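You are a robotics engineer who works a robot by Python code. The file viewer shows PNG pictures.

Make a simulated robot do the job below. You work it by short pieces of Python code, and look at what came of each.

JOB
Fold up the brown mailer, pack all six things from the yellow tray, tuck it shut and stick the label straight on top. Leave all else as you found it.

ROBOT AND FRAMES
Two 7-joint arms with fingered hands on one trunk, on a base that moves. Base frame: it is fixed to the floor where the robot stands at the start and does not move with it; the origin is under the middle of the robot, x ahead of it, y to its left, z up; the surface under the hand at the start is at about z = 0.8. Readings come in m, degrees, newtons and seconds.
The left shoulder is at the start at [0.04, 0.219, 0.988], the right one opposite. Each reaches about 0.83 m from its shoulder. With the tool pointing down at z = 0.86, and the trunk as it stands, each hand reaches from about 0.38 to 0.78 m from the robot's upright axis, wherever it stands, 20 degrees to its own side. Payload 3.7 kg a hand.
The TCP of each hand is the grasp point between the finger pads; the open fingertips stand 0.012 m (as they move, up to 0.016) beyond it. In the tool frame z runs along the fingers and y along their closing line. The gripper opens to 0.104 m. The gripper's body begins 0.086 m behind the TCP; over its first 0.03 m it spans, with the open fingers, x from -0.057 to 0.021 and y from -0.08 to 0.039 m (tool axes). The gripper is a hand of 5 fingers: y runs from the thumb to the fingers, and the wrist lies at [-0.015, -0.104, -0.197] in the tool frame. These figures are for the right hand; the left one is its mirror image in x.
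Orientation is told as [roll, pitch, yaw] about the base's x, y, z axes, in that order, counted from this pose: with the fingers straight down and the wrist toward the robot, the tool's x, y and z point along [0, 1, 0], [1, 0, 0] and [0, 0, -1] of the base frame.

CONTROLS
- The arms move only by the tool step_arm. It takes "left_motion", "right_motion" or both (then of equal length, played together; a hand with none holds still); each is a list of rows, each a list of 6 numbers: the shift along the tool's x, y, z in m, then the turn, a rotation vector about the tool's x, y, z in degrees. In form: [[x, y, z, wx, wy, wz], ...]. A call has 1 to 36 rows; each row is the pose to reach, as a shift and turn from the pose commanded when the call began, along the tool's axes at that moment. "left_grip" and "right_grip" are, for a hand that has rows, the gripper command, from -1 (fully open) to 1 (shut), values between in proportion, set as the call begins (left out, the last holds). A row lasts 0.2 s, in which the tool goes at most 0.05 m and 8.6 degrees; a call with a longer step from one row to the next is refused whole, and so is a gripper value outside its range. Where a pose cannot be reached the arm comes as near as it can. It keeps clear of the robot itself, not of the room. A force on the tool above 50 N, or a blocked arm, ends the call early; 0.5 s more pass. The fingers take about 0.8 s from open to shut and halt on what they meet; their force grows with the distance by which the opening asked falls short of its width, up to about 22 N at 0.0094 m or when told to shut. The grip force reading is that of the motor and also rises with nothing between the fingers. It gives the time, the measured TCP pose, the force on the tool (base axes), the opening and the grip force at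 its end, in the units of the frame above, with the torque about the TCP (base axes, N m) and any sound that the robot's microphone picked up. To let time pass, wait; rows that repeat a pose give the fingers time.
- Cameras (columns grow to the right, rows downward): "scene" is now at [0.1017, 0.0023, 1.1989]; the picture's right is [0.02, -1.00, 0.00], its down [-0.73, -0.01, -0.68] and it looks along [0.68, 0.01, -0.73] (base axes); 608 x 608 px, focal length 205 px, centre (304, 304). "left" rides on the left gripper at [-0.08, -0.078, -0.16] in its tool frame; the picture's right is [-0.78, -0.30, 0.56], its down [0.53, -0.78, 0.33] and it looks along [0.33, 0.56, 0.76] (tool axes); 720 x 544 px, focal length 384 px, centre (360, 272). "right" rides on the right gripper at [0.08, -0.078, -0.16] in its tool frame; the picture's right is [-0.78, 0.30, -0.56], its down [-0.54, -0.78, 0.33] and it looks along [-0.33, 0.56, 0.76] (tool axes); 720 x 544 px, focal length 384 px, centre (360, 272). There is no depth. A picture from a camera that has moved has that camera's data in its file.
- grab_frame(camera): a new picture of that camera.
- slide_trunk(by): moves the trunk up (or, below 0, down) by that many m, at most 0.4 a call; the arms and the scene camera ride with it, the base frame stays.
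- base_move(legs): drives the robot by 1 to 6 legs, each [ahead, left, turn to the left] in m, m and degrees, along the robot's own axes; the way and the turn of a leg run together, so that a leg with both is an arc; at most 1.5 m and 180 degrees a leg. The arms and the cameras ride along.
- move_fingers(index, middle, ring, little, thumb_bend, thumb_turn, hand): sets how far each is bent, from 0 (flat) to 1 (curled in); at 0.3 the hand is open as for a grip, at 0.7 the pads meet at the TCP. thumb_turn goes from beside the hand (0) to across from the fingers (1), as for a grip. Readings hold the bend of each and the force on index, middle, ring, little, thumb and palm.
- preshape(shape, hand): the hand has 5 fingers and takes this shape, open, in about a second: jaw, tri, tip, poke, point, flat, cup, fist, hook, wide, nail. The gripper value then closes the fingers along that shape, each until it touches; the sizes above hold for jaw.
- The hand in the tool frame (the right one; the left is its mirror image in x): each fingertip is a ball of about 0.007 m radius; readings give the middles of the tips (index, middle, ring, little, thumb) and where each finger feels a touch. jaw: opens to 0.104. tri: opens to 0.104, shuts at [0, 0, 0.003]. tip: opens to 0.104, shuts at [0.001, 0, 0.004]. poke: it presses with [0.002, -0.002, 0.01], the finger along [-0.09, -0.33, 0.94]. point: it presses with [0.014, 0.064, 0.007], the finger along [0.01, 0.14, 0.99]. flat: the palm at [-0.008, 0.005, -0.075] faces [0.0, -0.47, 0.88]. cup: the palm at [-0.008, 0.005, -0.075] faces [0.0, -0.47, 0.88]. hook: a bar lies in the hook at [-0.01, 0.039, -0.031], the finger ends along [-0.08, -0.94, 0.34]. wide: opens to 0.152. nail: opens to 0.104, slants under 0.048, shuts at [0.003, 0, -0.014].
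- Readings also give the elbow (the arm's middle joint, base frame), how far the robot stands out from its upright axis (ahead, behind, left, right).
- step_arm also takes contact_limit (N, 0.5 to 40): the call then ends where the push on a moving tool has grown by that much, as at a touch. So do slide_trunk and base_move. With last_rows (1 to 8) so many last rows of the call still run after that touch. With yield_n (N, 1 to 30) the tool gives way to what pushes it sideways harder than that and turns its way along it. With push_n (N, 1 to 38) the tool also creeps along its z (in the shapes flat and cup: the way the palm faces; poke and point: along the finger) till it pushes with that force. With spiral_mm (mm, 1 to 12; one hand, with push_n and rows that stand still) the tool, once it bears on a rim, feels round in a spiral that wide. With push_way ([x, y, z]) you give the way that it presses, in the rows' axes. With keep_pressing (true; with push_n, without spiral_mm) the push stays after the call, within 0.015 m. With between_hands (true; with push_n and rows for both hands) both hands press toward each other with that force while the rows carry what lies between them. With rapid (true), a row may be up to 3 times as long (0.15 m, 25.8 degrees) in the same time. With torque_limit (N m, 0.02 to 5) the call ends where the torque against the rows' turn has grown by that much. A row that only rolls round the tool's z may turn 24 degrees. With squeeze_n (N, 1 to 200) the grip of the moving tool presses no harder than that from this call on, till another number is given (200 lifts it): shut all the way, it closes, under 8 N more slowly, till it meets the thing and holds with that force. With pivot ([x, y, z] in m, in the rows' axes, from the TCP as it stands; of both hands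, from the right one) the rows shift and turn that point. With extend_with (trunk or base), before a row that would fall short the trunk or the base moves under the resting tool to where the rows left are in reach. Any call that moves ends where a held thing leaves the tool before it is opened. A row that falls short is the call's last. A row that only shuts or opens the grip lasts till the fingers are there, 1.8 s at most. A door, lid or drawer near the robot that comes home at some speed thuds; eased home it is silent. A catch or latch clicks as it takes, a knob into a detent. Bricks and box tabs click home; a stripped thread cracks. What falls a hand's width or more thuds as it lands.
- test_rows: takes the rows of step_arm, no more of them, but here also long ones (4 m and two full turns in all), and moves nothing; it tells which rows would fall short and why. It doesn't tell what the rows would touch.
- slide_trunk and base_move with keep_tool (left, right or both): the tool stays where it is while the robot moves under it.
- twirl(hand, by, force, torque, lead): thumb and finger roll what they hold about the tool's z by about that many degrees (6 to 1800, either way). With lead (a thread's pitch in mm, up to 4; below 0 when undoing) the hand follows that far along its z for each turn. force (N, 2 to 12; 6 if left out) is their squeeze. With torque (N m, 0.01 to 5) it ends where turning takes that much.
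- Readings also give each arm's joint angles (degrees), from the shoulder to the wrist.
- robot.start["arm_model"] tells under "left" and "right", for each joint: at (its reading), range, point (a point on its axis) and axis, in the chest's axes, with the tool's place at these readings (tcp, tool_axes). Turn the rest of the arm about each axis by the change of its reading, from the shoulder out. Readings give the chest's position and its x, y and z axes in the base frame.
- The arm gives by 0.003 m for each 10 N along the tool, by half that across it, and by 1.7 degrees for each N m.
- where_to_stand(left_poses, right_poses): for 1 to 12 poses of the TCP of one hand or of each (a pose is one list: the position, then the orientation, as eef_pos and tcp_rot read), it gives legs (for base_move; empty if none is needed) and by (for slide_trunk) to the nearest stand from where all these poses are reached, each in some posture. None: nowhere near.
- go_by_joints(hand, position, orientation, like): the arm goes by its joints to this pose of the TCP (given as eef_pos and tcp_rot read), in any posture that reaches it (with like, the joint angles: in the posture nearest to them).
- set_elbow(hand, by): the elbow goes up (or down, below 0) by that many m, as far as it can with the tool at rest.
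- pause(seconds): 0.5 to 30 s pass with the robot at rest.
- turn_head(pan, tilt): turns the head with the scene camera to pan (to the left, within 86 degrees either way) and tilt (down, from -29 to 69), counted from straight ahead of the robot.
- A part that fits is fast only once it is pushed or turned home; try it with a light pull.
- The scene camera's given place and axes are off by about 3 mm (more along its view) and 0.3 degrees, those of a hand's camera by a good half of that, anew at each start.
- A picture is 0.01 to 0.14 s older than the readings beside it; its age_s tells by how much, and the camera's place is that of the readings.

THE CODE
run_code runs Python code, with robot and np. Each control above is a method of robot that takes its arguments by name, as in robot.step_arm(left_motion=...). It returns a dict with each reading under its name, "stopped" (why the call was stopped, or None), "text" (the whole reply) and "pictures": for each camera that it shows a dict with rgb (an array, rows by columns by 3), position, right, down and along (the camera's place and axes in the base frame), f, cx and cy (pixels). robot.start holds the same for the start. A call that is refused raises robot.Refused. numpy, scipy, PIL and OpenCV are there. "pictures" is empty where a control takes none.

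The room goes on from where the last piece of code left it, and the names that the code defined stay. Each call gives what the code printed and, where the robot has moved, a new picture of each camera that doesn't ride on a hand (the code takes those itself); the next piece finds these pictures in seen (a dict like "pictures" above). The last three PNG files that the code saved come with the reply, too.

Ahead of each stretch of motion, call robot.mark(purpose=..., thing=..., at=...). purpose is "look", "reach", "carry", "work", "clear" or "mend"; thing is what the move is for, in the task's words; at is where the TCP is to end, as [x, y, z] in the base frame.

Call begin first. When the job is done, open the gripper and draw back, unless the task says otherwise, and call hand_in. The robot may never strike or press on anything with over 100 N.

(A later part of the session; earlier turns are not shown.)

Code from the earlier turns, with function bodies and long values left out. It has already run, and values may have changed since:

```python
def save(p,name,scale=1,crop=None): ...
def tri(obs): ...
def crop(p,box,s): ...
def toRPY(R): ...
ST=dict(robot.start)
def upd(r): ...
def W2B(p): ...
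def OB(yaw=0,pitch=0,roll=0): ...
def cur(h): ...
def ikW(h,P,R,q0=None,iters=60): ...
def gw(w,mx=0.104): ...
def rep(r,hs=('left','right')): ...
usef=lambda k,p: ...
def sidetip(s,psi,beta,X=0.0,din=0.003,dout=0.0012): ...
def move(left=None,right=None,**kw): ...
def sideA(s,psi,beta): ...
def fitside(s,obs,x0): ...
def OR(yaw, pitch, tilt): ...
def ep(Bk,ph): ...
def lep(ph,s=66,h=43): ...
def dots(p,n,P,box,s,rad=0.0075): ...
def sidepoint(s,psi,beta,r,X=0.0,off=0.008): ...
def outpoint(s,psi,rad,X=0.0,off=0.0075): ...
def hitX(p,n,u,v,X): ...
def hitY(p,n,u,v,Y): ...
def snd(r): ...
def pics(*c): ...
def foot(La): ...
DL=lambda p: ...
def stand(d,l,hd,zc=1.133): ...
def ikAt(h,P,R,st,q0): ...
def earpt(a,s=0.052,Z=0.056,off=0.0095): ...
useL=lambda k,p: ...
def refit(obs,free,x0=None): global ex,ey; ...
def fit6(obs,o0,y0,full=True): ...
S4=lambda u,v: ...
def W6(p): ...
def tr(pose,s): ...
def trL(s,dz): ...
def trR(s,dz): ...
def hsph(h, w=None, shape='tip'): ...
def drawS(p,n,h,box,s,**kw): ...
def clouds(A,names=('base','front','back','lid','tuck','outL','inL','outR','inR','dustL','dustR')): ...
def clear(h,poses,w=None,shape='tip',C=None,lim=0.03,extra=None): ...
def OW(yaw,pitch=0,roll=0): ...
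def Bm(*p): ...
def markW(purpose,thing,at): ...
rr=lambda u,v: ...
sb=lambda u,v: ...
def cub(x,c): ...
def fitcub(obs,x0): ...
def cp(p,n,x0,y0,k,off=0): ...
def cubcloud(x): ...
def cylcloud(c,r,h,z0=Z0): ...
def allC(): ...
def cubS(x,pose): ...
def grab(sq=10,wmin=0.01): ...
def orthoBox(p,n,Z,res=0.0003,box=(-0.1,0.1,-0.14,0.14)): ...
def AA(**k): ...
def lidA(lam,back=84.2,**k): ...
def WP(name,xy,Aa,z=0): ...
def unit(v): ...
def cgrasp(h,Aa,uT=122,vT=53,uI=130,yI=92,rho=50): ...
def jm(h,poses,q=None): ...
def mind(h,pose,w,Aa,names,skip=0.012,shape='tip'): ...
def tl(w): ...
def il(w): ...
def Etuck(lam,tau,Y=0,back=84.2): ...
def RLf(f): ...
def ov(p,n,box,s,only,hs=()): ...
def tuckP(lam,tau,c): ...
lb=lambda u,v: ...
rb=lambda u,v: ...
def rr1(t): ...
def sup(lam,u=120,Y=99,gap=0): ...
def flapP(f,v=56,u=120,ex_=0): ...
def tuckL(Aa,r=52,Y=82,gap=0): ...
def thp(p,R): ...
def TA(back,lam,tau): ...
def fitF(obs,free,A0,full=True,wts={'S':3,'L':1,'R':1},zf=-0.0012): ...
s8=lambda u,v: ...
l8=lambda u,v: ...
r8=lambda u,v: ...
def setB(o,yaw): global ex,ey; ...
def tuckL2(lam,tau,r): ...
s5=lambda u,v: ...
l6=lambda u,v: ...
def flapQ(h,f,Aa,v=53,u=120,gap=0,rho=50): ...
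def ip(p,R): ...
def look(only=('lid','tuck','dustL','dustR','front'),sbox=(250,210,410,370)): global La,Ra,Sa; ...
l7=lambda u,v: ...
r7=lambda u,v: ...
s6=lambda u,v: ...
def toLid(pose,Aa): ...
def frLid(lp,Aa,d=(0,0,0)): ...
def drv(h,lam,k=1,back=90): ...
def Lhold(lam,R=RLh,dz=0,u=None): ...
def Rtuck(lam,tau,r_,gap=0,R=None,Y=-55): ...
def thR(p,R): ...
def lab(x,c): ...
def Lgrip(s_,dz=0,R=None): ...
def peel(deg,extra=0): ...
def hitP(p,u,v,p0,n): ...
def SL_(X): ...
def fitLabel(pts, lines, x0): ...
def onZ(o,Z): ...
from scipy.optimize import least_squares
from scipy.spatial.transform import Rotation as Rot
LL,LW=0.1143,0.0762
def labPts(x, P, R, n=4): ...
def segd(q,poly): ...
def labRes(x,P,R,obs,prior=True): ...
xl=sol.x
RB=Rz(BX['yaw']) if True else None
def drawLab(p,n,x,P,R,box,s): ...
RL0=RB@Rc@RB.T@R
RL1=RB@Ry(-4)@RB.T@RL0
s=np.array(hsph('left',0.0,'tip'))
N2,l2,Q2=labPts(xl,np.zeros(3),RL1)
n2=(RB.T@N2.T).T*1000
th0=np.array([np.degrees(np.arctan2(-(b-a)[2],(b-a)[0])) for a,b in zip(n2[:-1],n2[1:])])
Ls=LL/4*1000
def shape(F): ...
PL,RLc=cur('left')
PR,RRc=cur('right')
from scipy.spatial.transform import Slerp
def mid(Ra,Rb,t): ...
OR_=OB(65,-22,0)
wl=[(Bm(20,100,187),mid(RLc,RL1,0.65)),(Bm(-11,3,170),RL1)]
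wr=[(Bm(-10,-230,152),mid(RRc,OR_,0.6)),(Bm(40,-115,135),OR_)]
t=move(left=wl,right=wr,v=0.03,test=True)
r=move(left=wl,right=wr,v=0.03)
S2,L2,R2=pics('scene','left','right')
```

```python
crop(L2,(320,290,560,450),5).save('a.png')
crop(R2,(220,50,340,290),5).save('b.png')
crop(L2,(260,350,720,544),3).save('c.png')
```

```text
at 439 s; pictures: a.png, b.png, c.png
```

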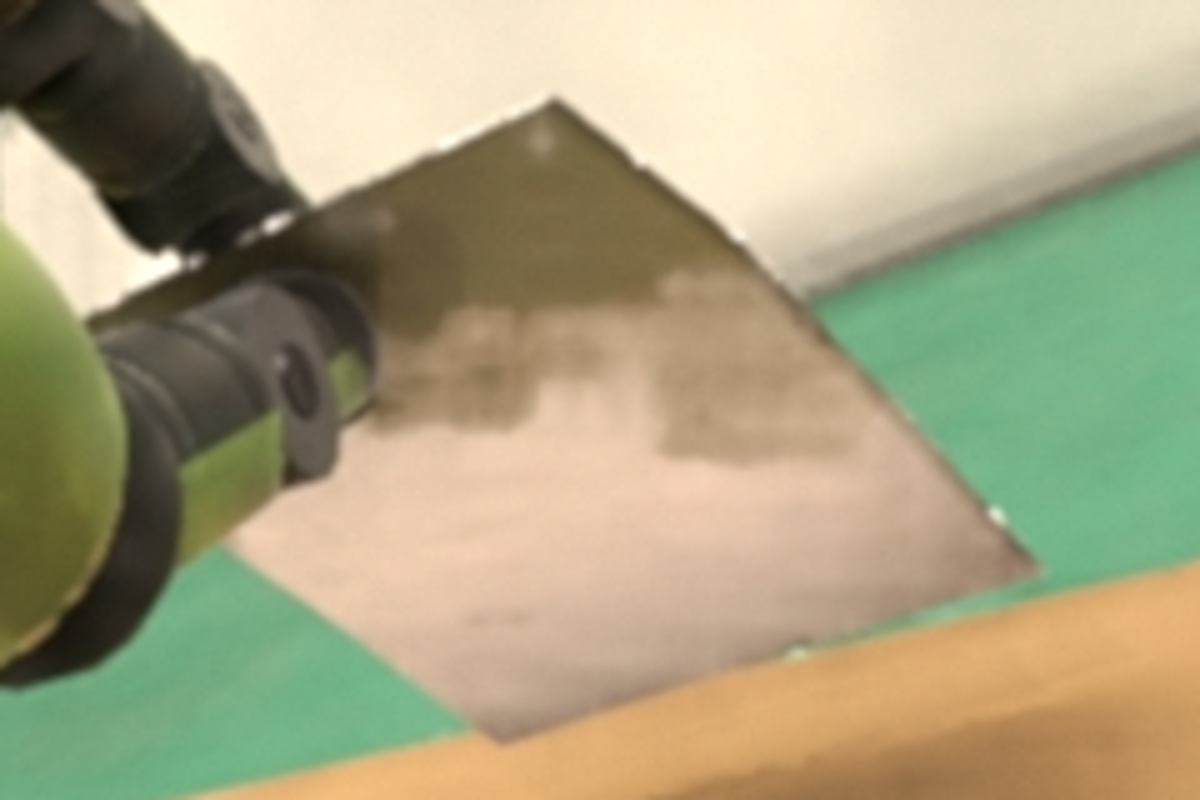

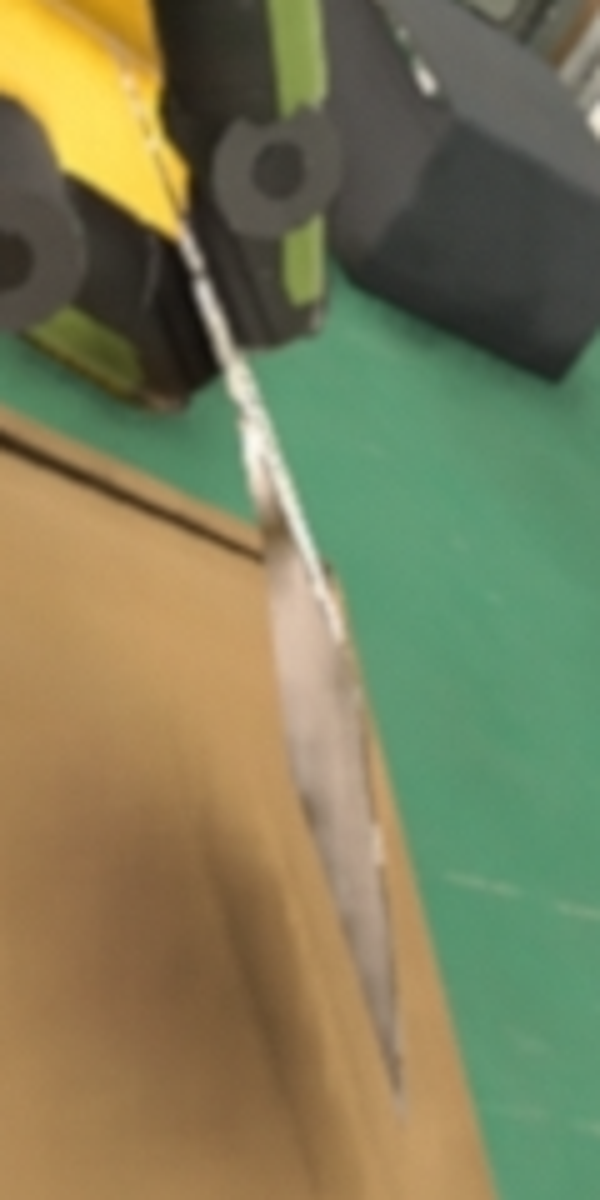

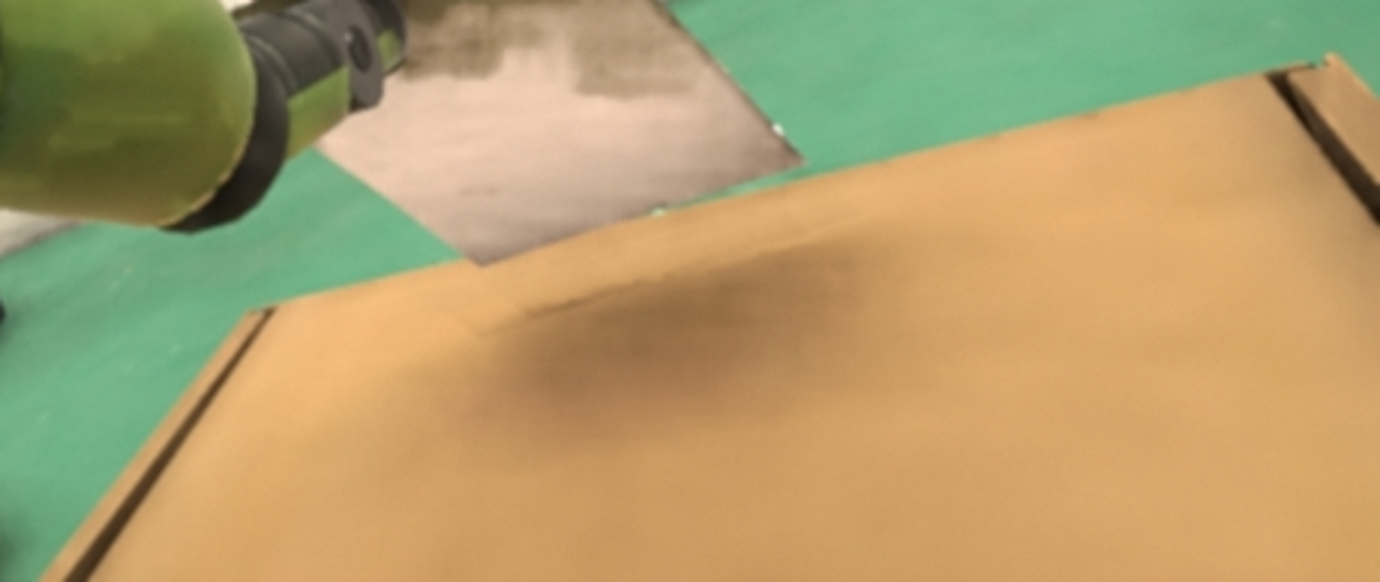

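```python
fl=cp(L2,'L',320,290,5); fr=cp(R2,'R',220,50,5); fs=cp(S2,'S',190,215,7)
obs=[('NR',fl(556,97),1),('FR',fl(1044,571),1),('FL',fl(502,745),1),('n',fl(90,318),1),('n',fl(320,207),1),
 ('r',fl(640,168),1),('r',fl(712,220),1),('r',fl(812,305),1),('r',fl(905,410),1),('r',fl(990,512),1),('l',fl(226,545),1),('l',fl(400,675),1),
 ('FR',fr(402,1120),0.8),('f',fr(298,790),1),('f',fr(350,950),1),('l',fr(268,560),0.7),('l',fr(278,690),0.7),('r',fr(345,640),1),('r',fr(378,830),1),('r',fr(280,470),1),('NL',fr(122,62),0.5),('FR',fs(636,452),0.5)]
P,R=cur('left')
sol=least_squares(labRes,xl,args=(P,R,obs)); xl2=sol.x
print(np.round(xl2[:3]*1000,1),np.round(np.degrees(xl2[3:]),1)); print(np.round(sol.fun,1))
N,l,Q=labPts(xl2,P,R)
print('nodes',np.round([W2B(q)*1000 for q in N],1)); print('left vec in B',np.round(RB.T@l,3)); print(np.round(RB.T@Q,3))
pin=P+R@np.array([-0.002,-0.001,0.003]); print('pinch in label',np.round(Q.T@(pin-N[0])*1000,1))
drawLab(L2,'L',xl2,P,R,(300,290,560,450),4).save('a.png')
drawLab(R2,'R',xl2,P,R,(220,50,340,290),5).save('b.png')
fl2=cp(L2,'L',260,350,3); fr2=cp(R2,'R',0,0,1.5)
for nm,o,Z in [('L lid FL',fl2(275,308),76),('L lid FR',fl2(1266,74),76),('L lid l',fl2(88,580),73),('L lid r',fl2(1378,226),74),
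   ('R lid NL',fr2(137,126),72),('R lid NR',fr2(14,580),72),('R lid FR',fr2(516,591),76),('R lid l',fr2(407,243),76)]:
    print(nm,np.round(onZ(o,Z),1))
t=tri([fl2(1266,74),fr2(516,591)]); print(np.round(W2B(t[0])*1000,1),t[1])
```

```text
[-0.5 -0.5 -7.2] [-5.5  0.4 -0.7 10.4  4.6 -0.1]
[-0.7 -0.9 -1.4 -0.7 -0.3 -0.5  0.3  0.4  1.4  0.2 -2.  -1.5 -0.5  0.7
  1.1  1.   3.6 -1.3 -1.  -0.7  0.2 -0.2  0.9 -1.8 -0.3  1.5  0.4  0.1
  0.4 -0.3 -0.2]
nodes [[-1.820e+01  1.600e+00  1.729e+02]
 [ 4.100e+00  1.600e+00  1.549e+02]
 [ 2.270e+01  1.100e+00  1.333e+02]
 [ 3.950e+01  5.000e-01  1.102e+02]
 [ 5.640e+01 -1.000e-01  8.710e+01]]
left vec in B [-0.046  0.997 -0.059]
[[ 0.778 -0.046  0.627]
 [-0.002  0.997  0.075]
 [-0.628 -0.059  0.776]]
pinch in label [10.2 -1.2  1. ]
L lid FL [ 75.2 114.2  76. ]
L lid FR [  77.  -117.2   76. ]
L lid l [-14.4 114.3  73. ]
L lid r [  27.8 -117.    74. ]
R lid NL [-81.8 118.5  72. ]
R lid NR [ -81.1 -116.3   72. ]
R lid FR [  82.8 -117.1   76. ]
R lid l [ 65.7 119.6  76. ]
[  83.8 -117.    73.7] [array([-2.4, -1.2]), array([-0.9,  1.6])]
at 439 s; pictures: a.png, b.png
```

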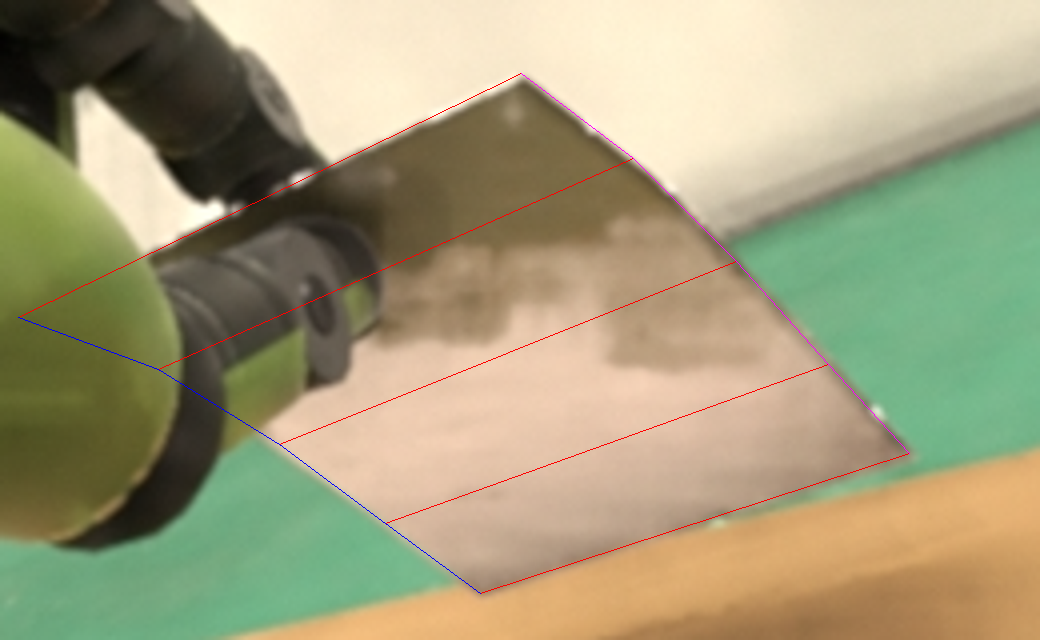

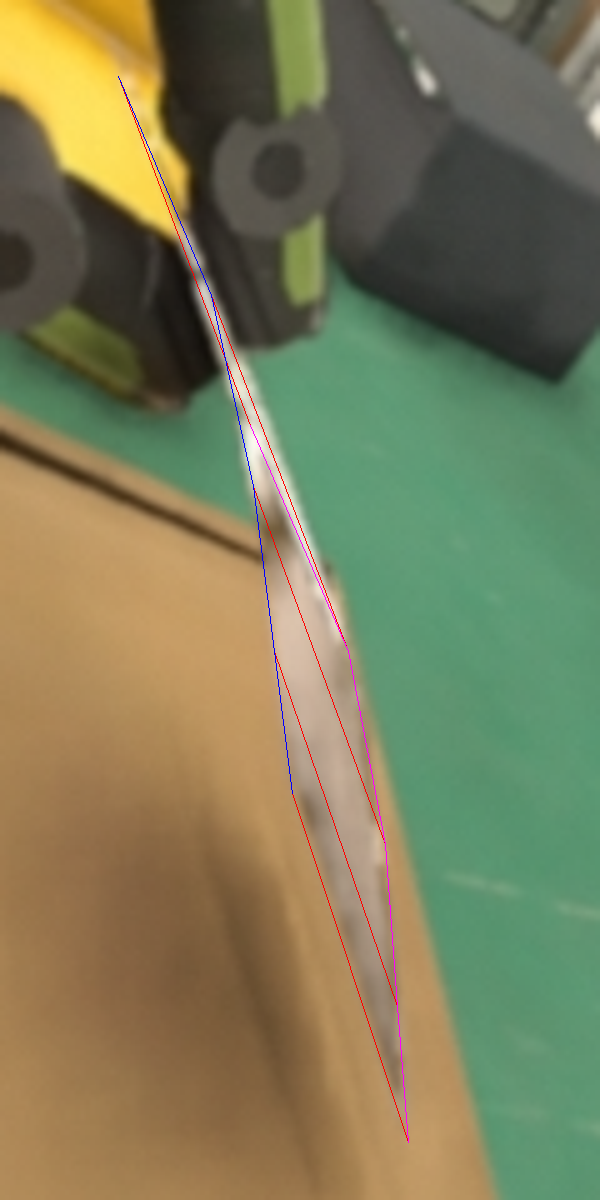

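```python
def squareUp(x):
    P,R=cur('left'); N,l,Q=labPts(x,P,R); lB=RB.T@l
    ax=np.cross(lB,[0,1,0]); Rc=Rot.from_rotvec(ax/np.linalg.norm(ax)*np.arcsin(np.linalg.norm(ax))).as_matrix()
    Rn=RB@Rc@RB.T@R
    N2,_,_=labPts(x,np.zeros(3),Rn); return Rn,(RB.T@N2.T).T*1000
RL2,n2=squareUp(xl2); print(np.round(n2,1),np.round(toRPY(RB.T@RL2),1))
tgt=np.array([57.5,0,79.5])-n2[-1]; print(tgt)
markW('carry','label',Bm(*tgt))
r=move(left=[(Bm(*tgt),RL2)],v=0.006)
S3,L3,R3=pics('scene','left','right')
P,R=cur('left')
drawLab(L3,'L',xl2,P,R,(320,290,560,450),5).save('a.png')
drawLab(R3,'R',xl2,P,R,(220,60,340,300),5).save('b.png')
```

```text
[[ -6.4  -0.8   3.4]
 [ 15.9  -0.8 -14.5]
 [ 34.5  -0.8 -36.2]
 [ 51.3  -0.8 -59.3]
 [ 68.2  -0.8 -82.4]] [ -8.4 -58.2  11.8]
[-10.66186164   0.77539803 161.89150699]
   left_touch : [[-0.0024, -0.0009, 0.003], None, None, None, [-0.0032, -0.0024, 0.0031]]
   left joints allow a turn about the tool's z of : [110.0, -20.0]
L t=439.9 B [-10.9   0.9 160.8] rpy [ -8.8 -57.8  12.3] F [-0.2 -0.5  0.6] w 0.0 ff [7.9, 0.0, 0.0, 0.0, 8.2, 0.1]
at 440 s; pictures: scene, a.png, b.png
```

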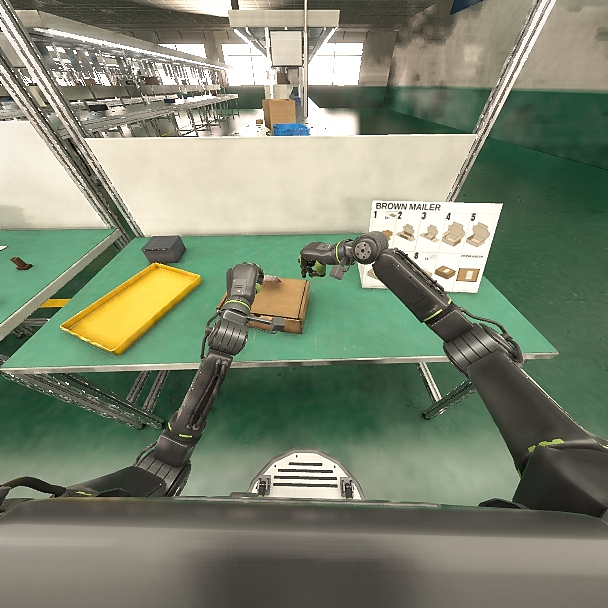

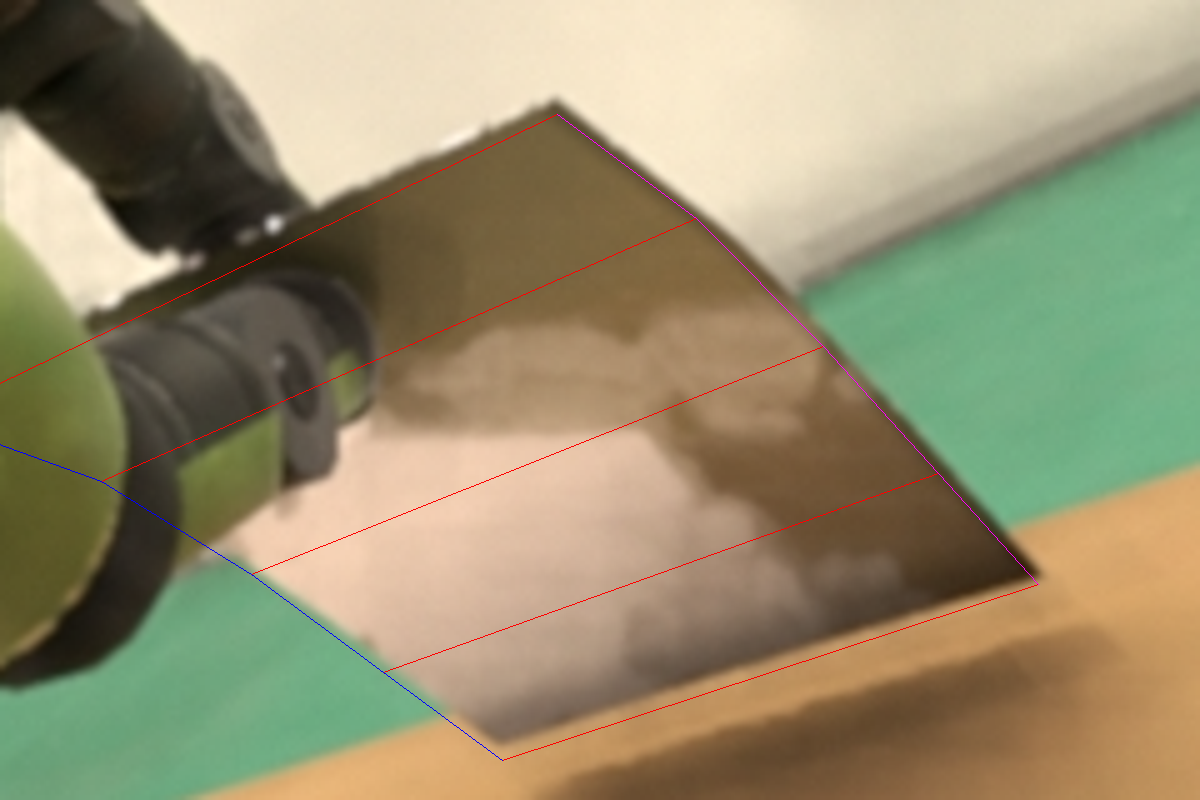

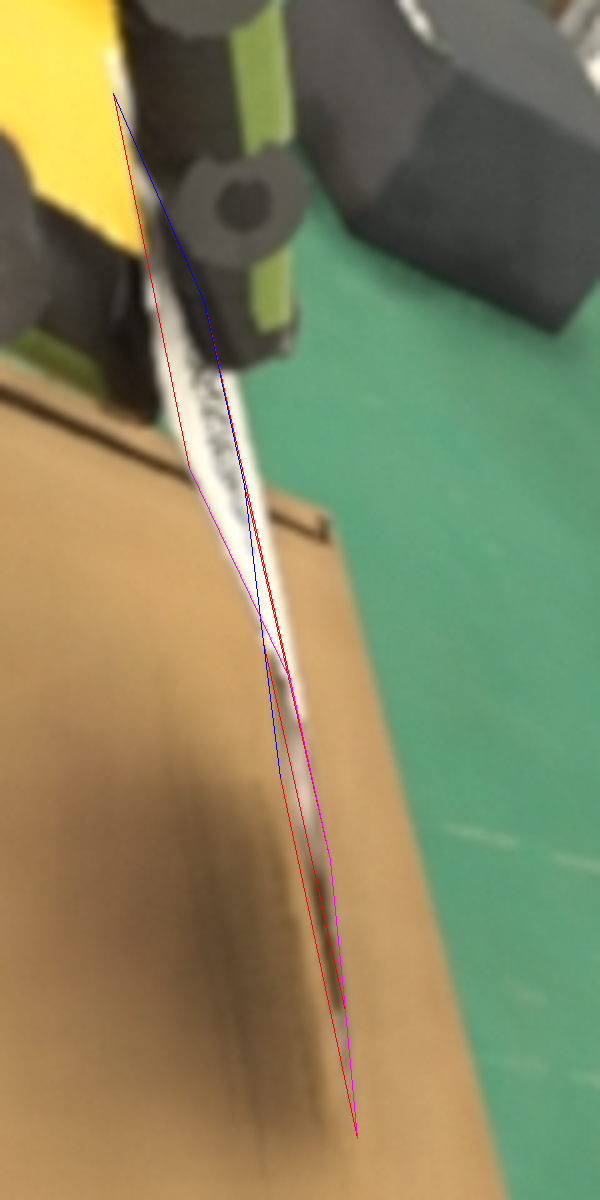

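```python
fl=cp(L3,'L',320,290,5); fr=cp(R3,'R',220,60,5)
obs=[('NR',fl(556,98),1),('FR',fl(1044,572),1),('FL',fl(502,745),1),('n',fl(90,318),1),('n',fl(320,207),1),
 ('r',fl(640,168),1),('r',fl(712,222),1),('r',fl(812,307),1),('r',fl(905,410),1),('r',fl(1000,520),1),('l',fl(226,545),1),('l',fl(400,675),1),
 ('FR',fr(354,1110),0.8),('NR',fr(180,450),0.6),('NL',fr(112,55),0.5),('r',fr(305,720),0.6),('r',fr(322,870),0.6)]
sol=least_squares(labRes,xl2,args=(P,R,obs)); xl3=sol.x
print(np.round(xl3[:3]*1000,1),np.round(np.degrees(xl3[3:]),1)); print(np.round(sol.fun,1))
N,l,Q=labPts(xl3,P,R)
print('nodes',np.round([W2B(q)*1000 for q in N],1)); print('left vec in B',np.round(RB.T@l,3))
orthoBox(L3,'L',0.074).save('a.png') if hasattr(orthoBox(L3,'L',0.074),'save') else print(type(orthoBox(L3,'L',0.074)))
save(L3,'b.png',1.5); save(R3,'c.png',1.5)
```

```text
[ -1.9  -0.2 -10.9] [-5.1 -0.1 -0.8  8.8  6.8  0.6]
[-0.8 -0.6 -0.7 -0.3 -0.9  0.2  0.  -0.   1.2  0.5 -1.1 -1.  -0.6  0.3
  0.6  0.1  3.6 -0.8 -0.3 -0.9  1.5 -1.1  1.2  0.4 -0.1 -0.3]
nodes [[-20.1  -1.3 166.5]
 [  2.2  -1.5 148.6]
 [ 21.4  -1.6 127.5]
 [ 38.1  -1.7 104.2]
 [ 54.4  -1.8  80.8]]
left vec in B [ 0.004  1.    -0.002]
at 440 s; pictures: a.png, b.png, c.png
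```

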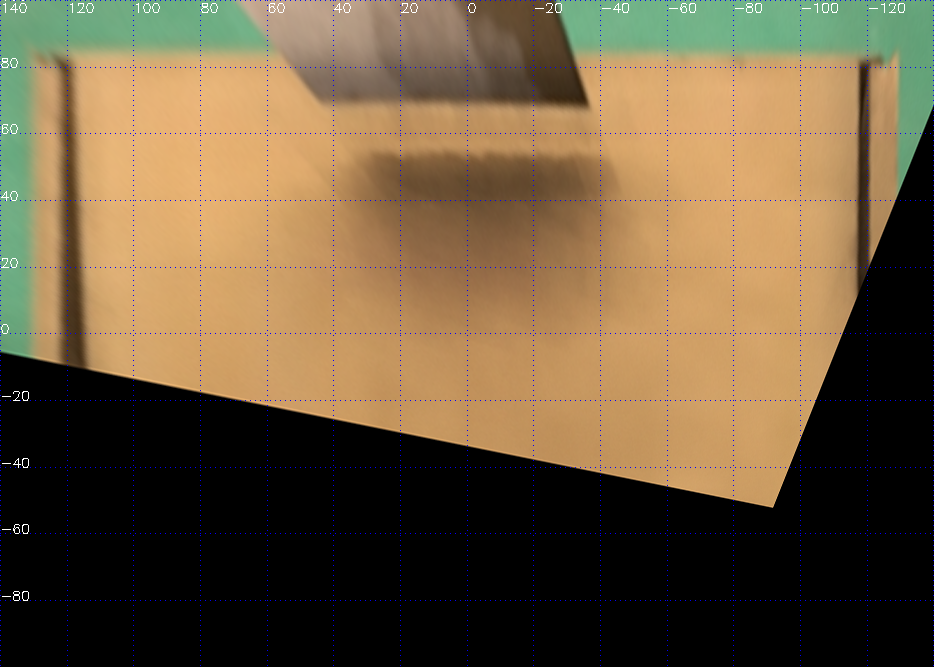

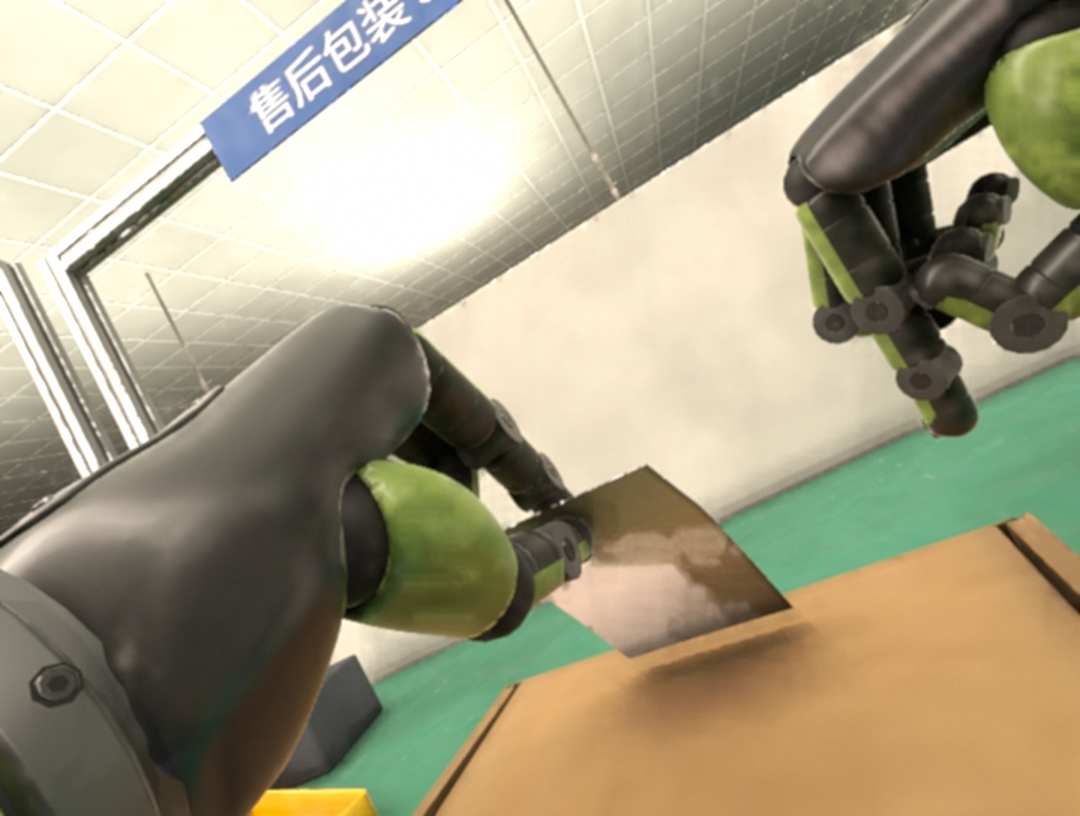

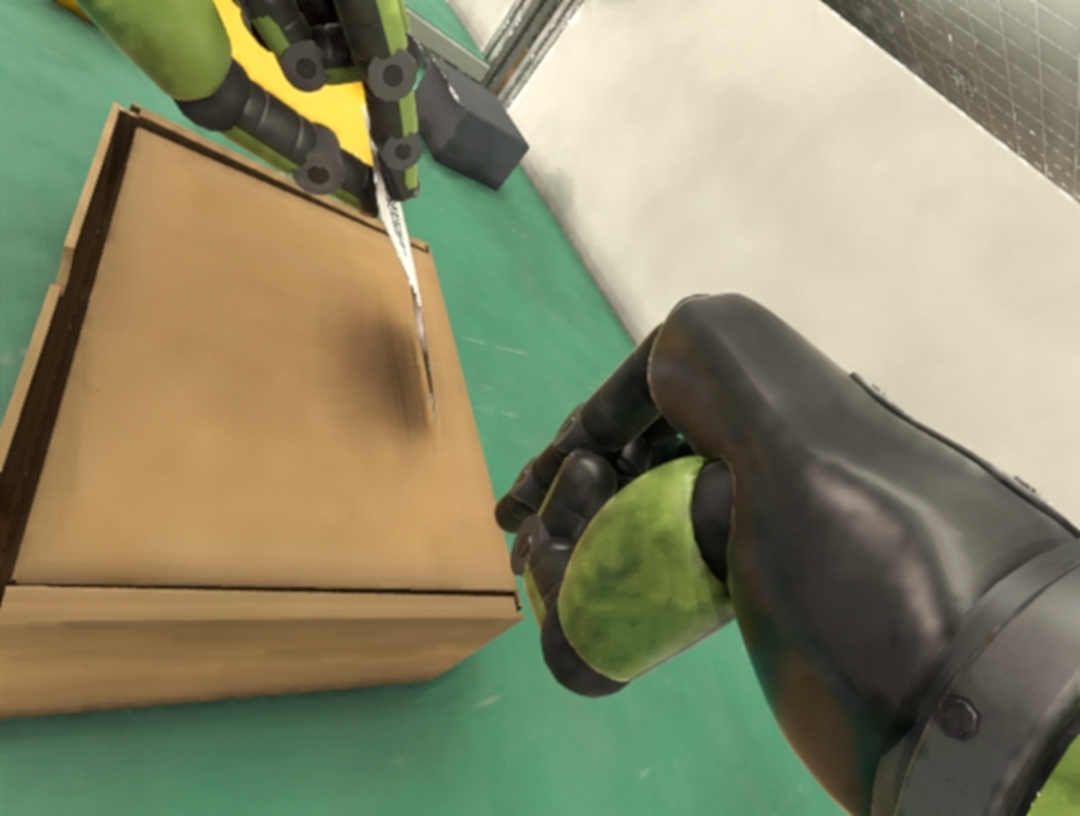

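```python
RL3,n2=squareUp(xl3); RL3=R
N2,_,_=labPts(xl3,np.zeros(3),RL3); n2=(RB.T@N2.T).T*1000
th0=np.array([np.degrees(np.arctan2(-(b-a)[2],(b-a)[0])) for a,b in zip(n2[:-1],n2[1:])]); print(th0,n2[0])
wp=[]
for F in (0,0.06,0.12,0.17,0.22,0.26,0.29,0.32):
    th=shape(F); dx=n2[0,0]+(Ls*np.cos(np.radians(th))).sum(); dz=n2[0,2]-(Ls*np.sin(np.radians(th))).sum()
    p=np.array([57.3-dx,-n2[-1,1]-0.3,74.5-dz]); print(F,np.round(th),np.round(p,1)); wp.append(p)
s=np.array(hsph('left',0.0,'tip')); q=(RB.T@RL3@s[:,:3].T).T*1000; low=q[:,2]-s[:,3]*1000; i=np.argsort(low)[:4]; print(np.round(np.c_[q[i],low[i]],0).tolist())
wp=[p for p in wp if p[2]>101.5]
last=wp[-1]+np.array([-0.13*(wp[-1][2]-101),0,101-wp[-1][2]]); wp.append(last); print(last)
markW('carry','label',Bm(*last))
r=move(left=[(Bm(*p),RL3) for p in wp],v=0.008,contact_limit=4)
S4,L4,R4=pics('scene','left','right')
orthoBox(R4,'R',0.074).save('a.png'); save(L4,'b.png',1.5); save(R4,'c.png',1.5)
```

```text
[38.8359437  47.61817904 54.40871184 55.04693708] [-9.18688625 -2.20256696  5.7068489 ]
0 [39. 48. 54. 55.] [ -8.    2.4 154.5]
0.06 [39. 44. 49. 48.] [-14.3   2.4 149.3]
0.12 [39. 40. 41. 39.] [-21.3   2.4 141.9]
0.17 [39. 35. 34. 30.] [-27.4   2.4 133.8]
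0.22 [39. 31. 26. 21.] [-32.8   2.4 123.9]
0.26 [39. 27. 19. 13.] [-36.2   2.4 115.2]
0.29 [39. 24. 14.  7.] [-38.    2.4 108.6]
0.32 [39. 21. 10.  1.] [-39.2   2.4 102.2]
[[-223.0, -3.0, 15.0, -27.0], [-34.0, -4.0, -14.0, -23.0], [-24.0, -3.0, -12.0, -21.0], [-42.0, -5.0, -11.0, -20.0]]
[-39.36539845   2.35119714 101.        ]
   left_touch : [[-0.0022, -0.0019, 0.0035], None, None, None, [-0.0028, -0.0021, 0.0028]]
   left joints allow a turn about the tool's z of : [120.0, -20.0]
L t=443.1 B [-39.5   3.6 100.2] rpy [ -8.8 -57.8  12.3] F [ 0.1  0.8 -0.4] w 0.0 ff [7.9, 0.1, 0.0, 0.1, 8.2, 0.0]
at 443 s; pictures: scene, a.png, b.png, c.png
```

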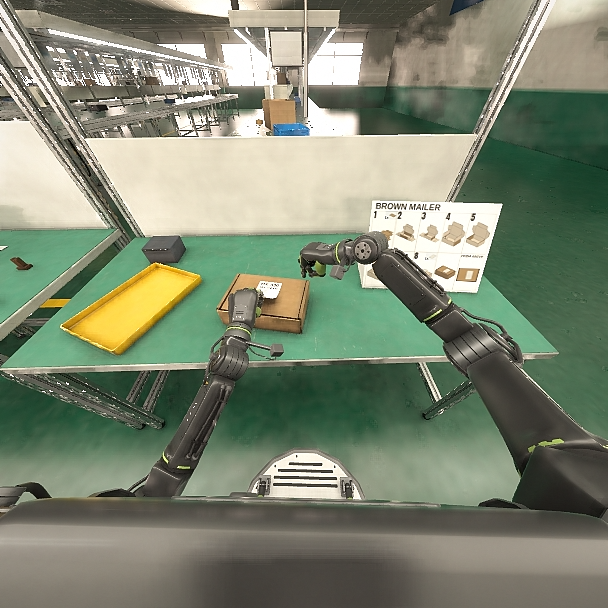

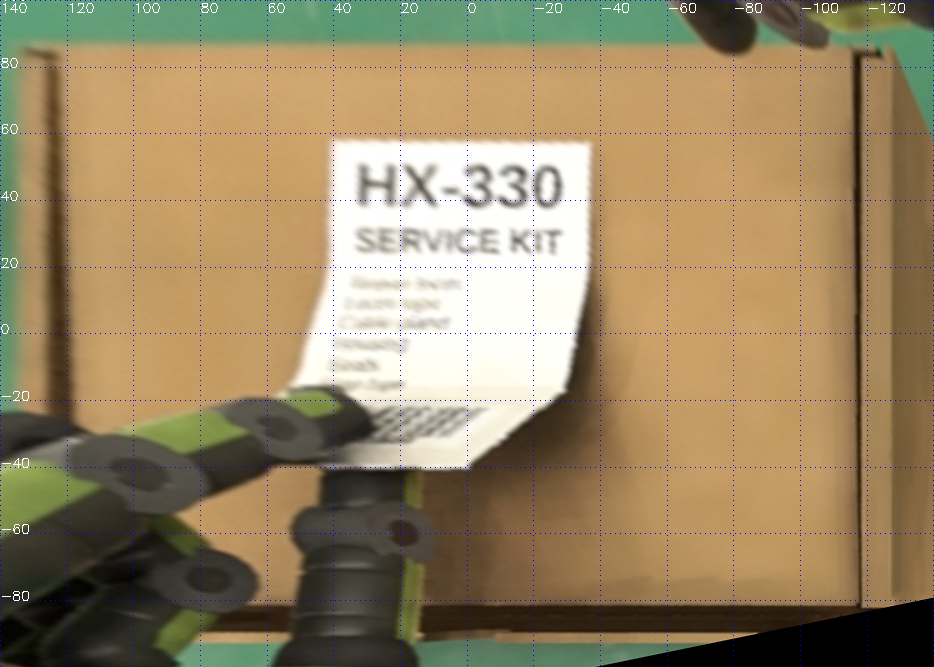

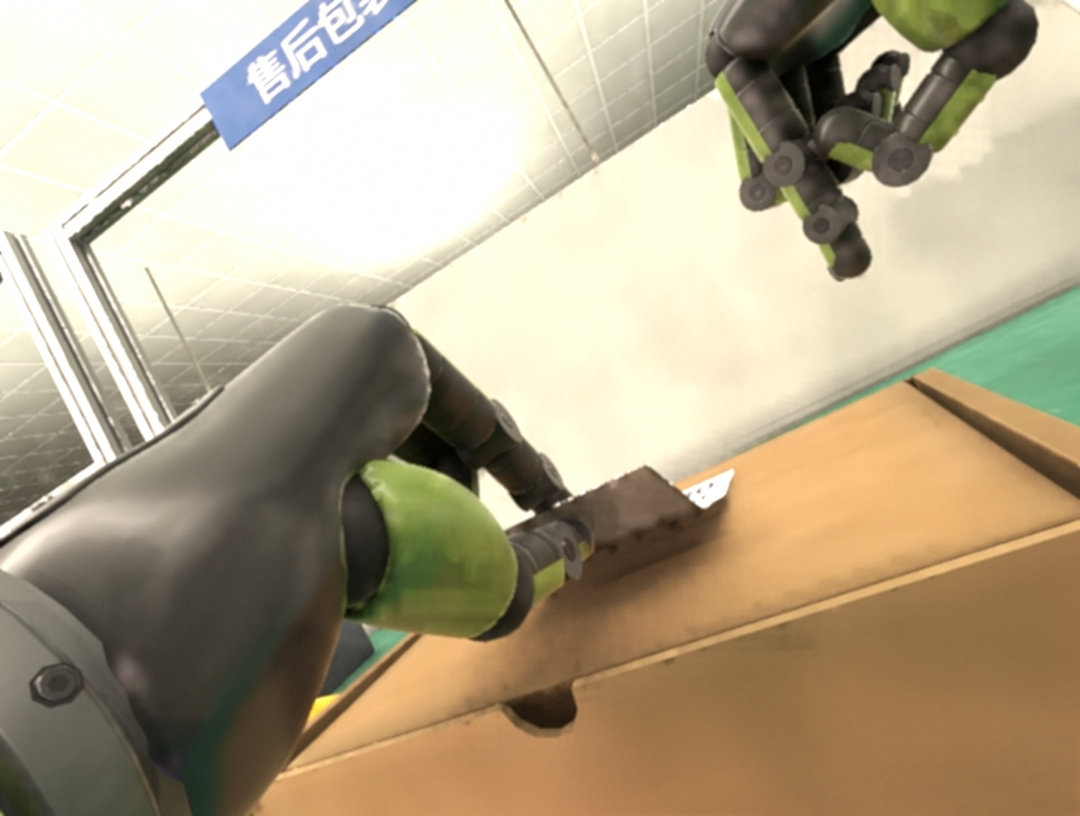

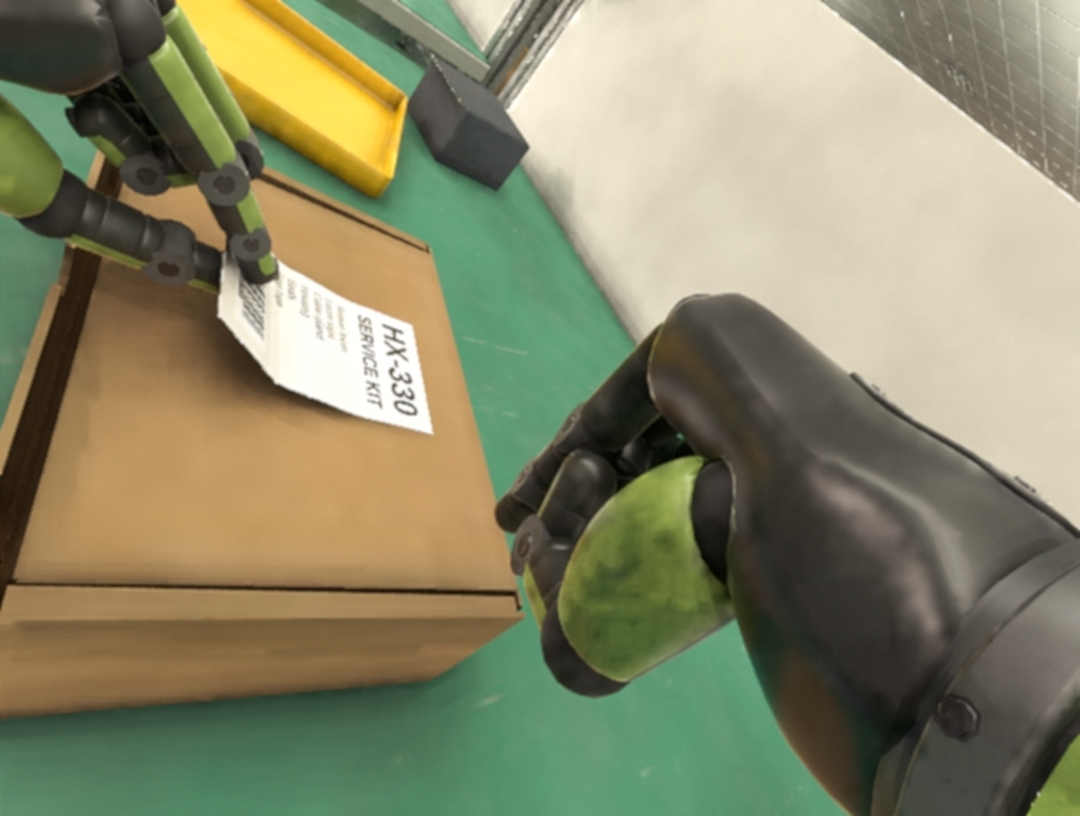

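```python
TIP=np.array([0.0022,-0.0012,0.0042])
def tipAt(X,Y,Z,o=None):
    o=OR_ if o is None else o
    return Bm(X,Y,Z+7.5)-o@TIP
markW('reach','label',tipAt(39,1,79))
r=move(right=[(tipAt(40,-45,112),OR_),(tipAt(39,-6,92),OR_),(tipAt(39,1,80),OR_)],v=0.025)
markW('work','label',tipAt(39,1,74))
r=robot.step_arm(right_motion=[[0,0,0,0,0,0]]*5,push_n=7,keep_pressing=True); upd(r); rep(r)
S5,L5,R5=pics('scene','left','right')
orthoBox(R5,'R',0.074).save('a.png'); save(L5,'b.png',1.5); save(R5,'c.png',1.5)
```

```text
left_touch : [[-0.0015, -0.0022, 0.0032], None, None, None, [-0.0015, -0.0015, 0.0032]]
   right joints allow a turn about the tool's z of : [90.0, -40.0]
R t=444.9 B [39.7  2.3 92.2] rpy [  0.3 -22.3  64.8] F [ 0.6 -0.5 -0.2] w 0.0 ff [0.0, 0.0, 0.0, 0.0, 0.0, 0.1]
   left_mean force : [0.5, -0.74, -0.14]
   left_touch : [[-0.0013, -0.0015, 0.0029], None, None, None, [-0.0026, -0.0016, 0.0029]]
   right_mean force : [-0.16, -0.19, 1.93]
   right_still pressing with : 7
   right_touch : [[0.0047, 0.0008, 0.0102], None, None, None, None]
   right joints allow a turn about the tool's z of : [90.0, -40.0]
L t=446.3 B [-39.8   4.2 100.5] rpy [ -8.8 -57.8  12.3] F [ 0.3  0.4 -0.3] w 0.001 ff [8.6, 0.1, 0.0, 0.0, 8.4, 0.1]
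R t=446.3 B [40.5  2.4 83.2] rpy [  0.3 -22.5  64.7] F [-1.7 -1.   4.9] w 0.0 ff [6.2, 0.0, 0.0, 0.1, 0.0, 0.1]
at 446 s; pictures: scene, a.png, b.png, c.png
```

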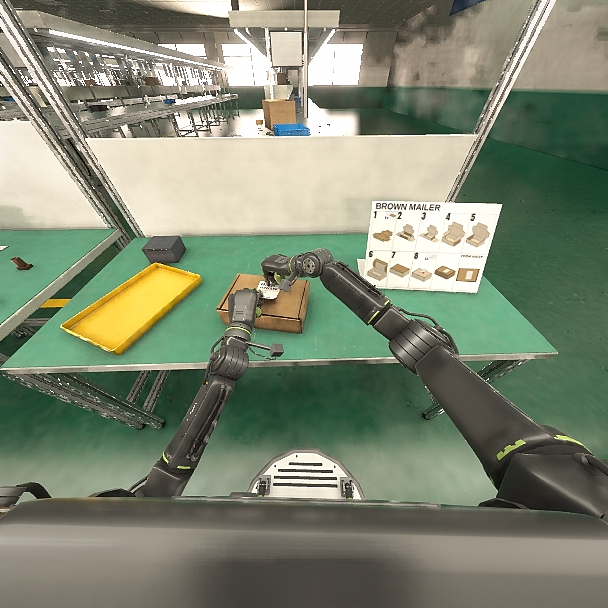

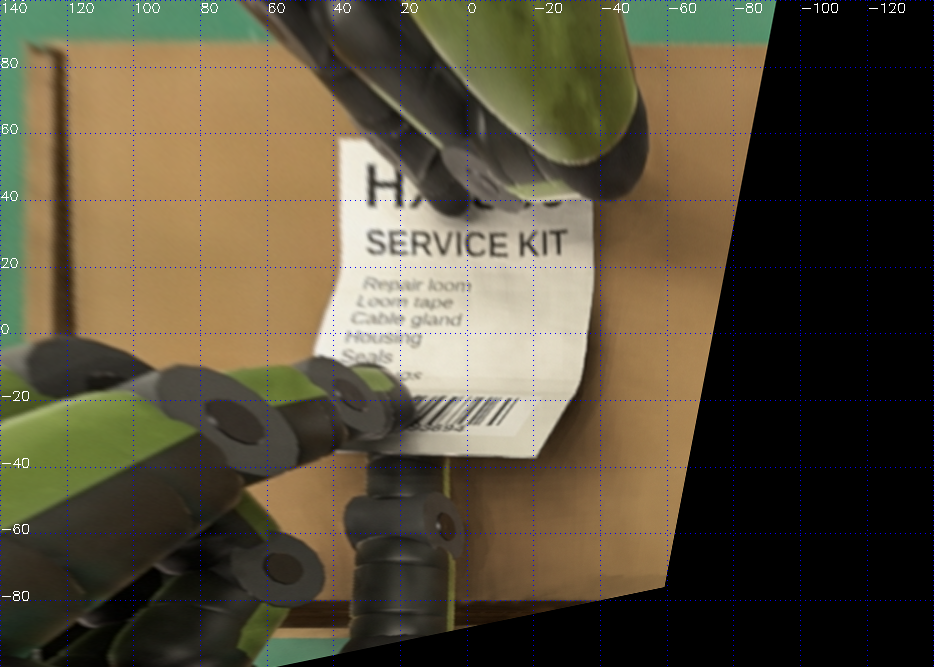

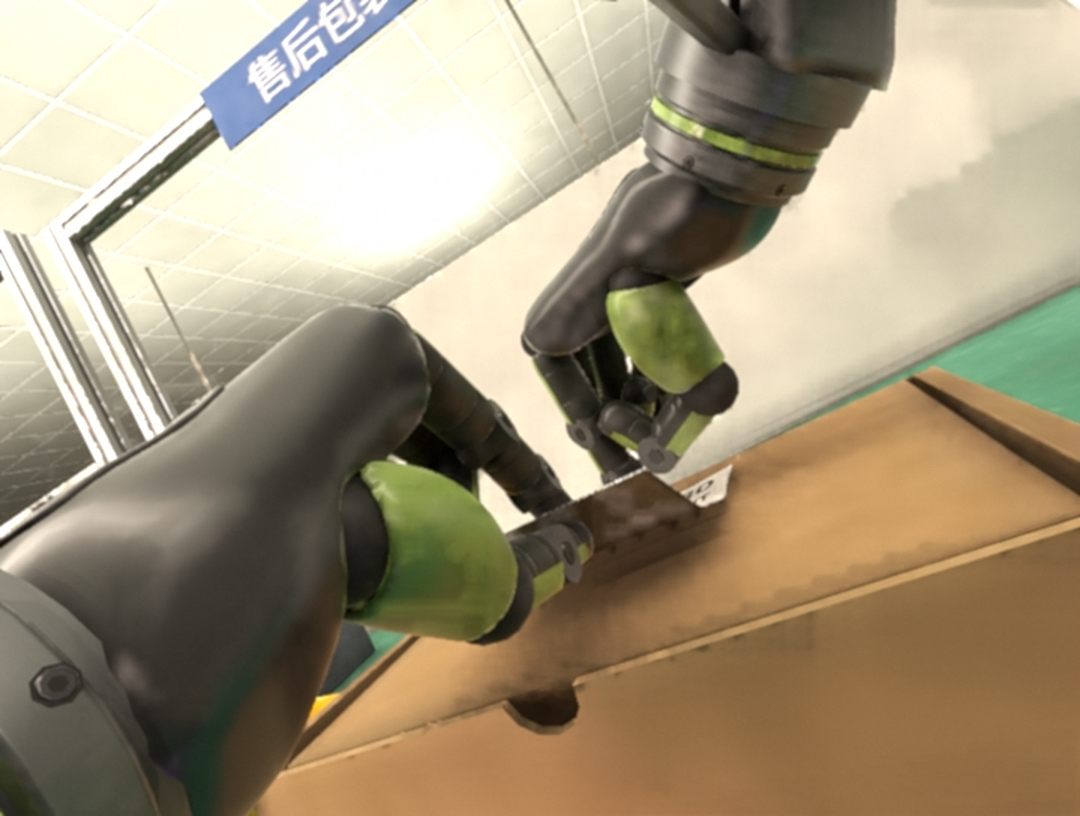

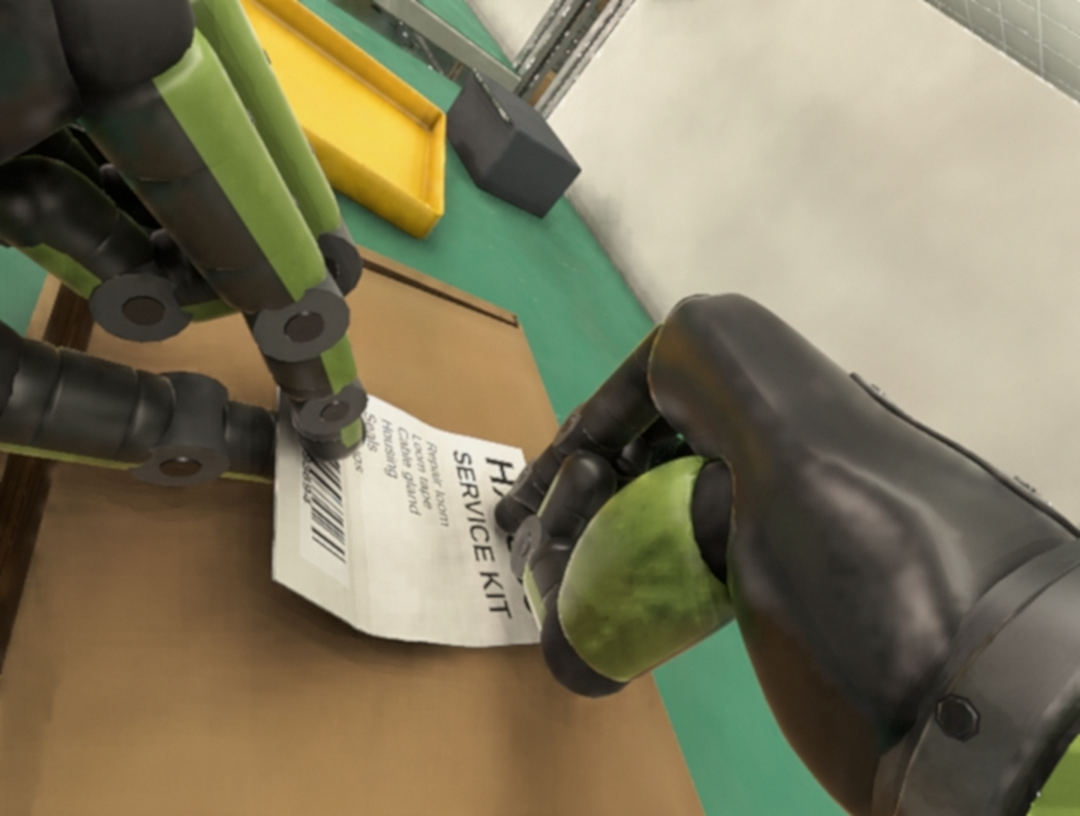

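```python
P,R=cur('left'); p0=W2B(P)*1000
Rend=OB(5,-45,0)
pts=[(0,0,1.5),(-1,0,3),(-5,0,3.5),(-13,0,3.5),(-24,0,3.5),(-36,1,5),(-48,6,11),(-57,20,22),(-62,45,38),(-62,78,55),(-59,112,69),(-55,145,80),(-52,170,86),(-50,184,89)]
ts=[0,0,0,0,0,0,0,0.08,0.22,0.42,0.62,0.8,0.93,1]
wl=[(Bm(*(p0+np.array(d))),mid(R,Rend,t)) for d,t in zip(pts,ts)]
t=move(left=wl,raw=True,test=True)
print(gw(0.014))
```

```text
14 rows: every row is in reach
left fingertips at the last pose, as now bent (base frame): [[0.311, 0.332, 0.994], [0.262, 0.333, 1.034], [0.253, 0.349, 1.037], [0.246, 0.359, 1.039], [0.303, 0.332, 0.987]]
0.7307692307692307
at 446 s; pictures: scene
```

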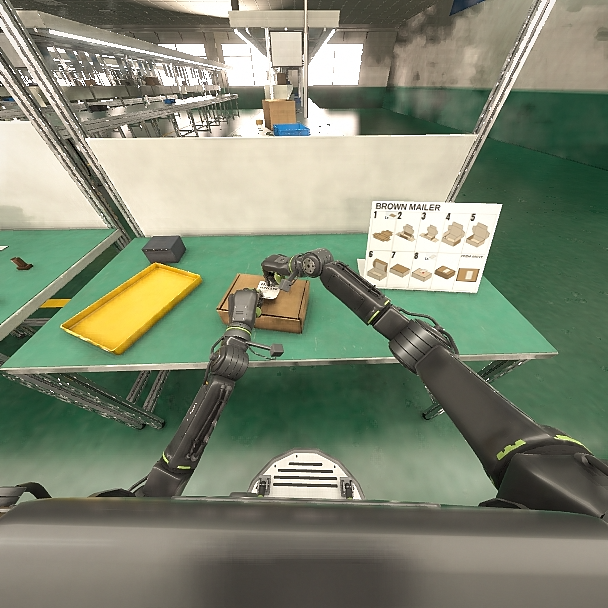

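```python
markW('clear','label',wl[6][0])
r=move(left=wl[:7],raw=True,lg=gw(0.012))
S6,L6,R6=pics('scene','left','right')
orthoBox(R6,'R',0.073).save('a.png'); save(L6,'b.png',1.5); save(R6,'c.png',1.5)
print(ST['right_ft_force'],ST['right_finger forces'])
```

```text
left_touch : [None, None, None, None, [-0.002, -0.0071, 0.0014]]
   right_still pressing with : 7
   right_touch : [[0.0039, 0.005, 0.0105], None, None, None, None]
   left joints allow a turn about the tool's z of : [310.0, -20.0]
L t=448.9 B [-87.3   8.8 111.9] rpy [ -8.9 -58.1  12.2] F [ 0.  -0.7  0.4] w 0.0105 ff [0.0, 0.1, 0.0, 0.0, 0.9, 0.1]
[0.7, 2.0, 7.5] [6.9, 0.1, 0.1, 0.1, 0.0, 0.0]
at 449 s; pictures: scene, a.png, b.png, c.png
```

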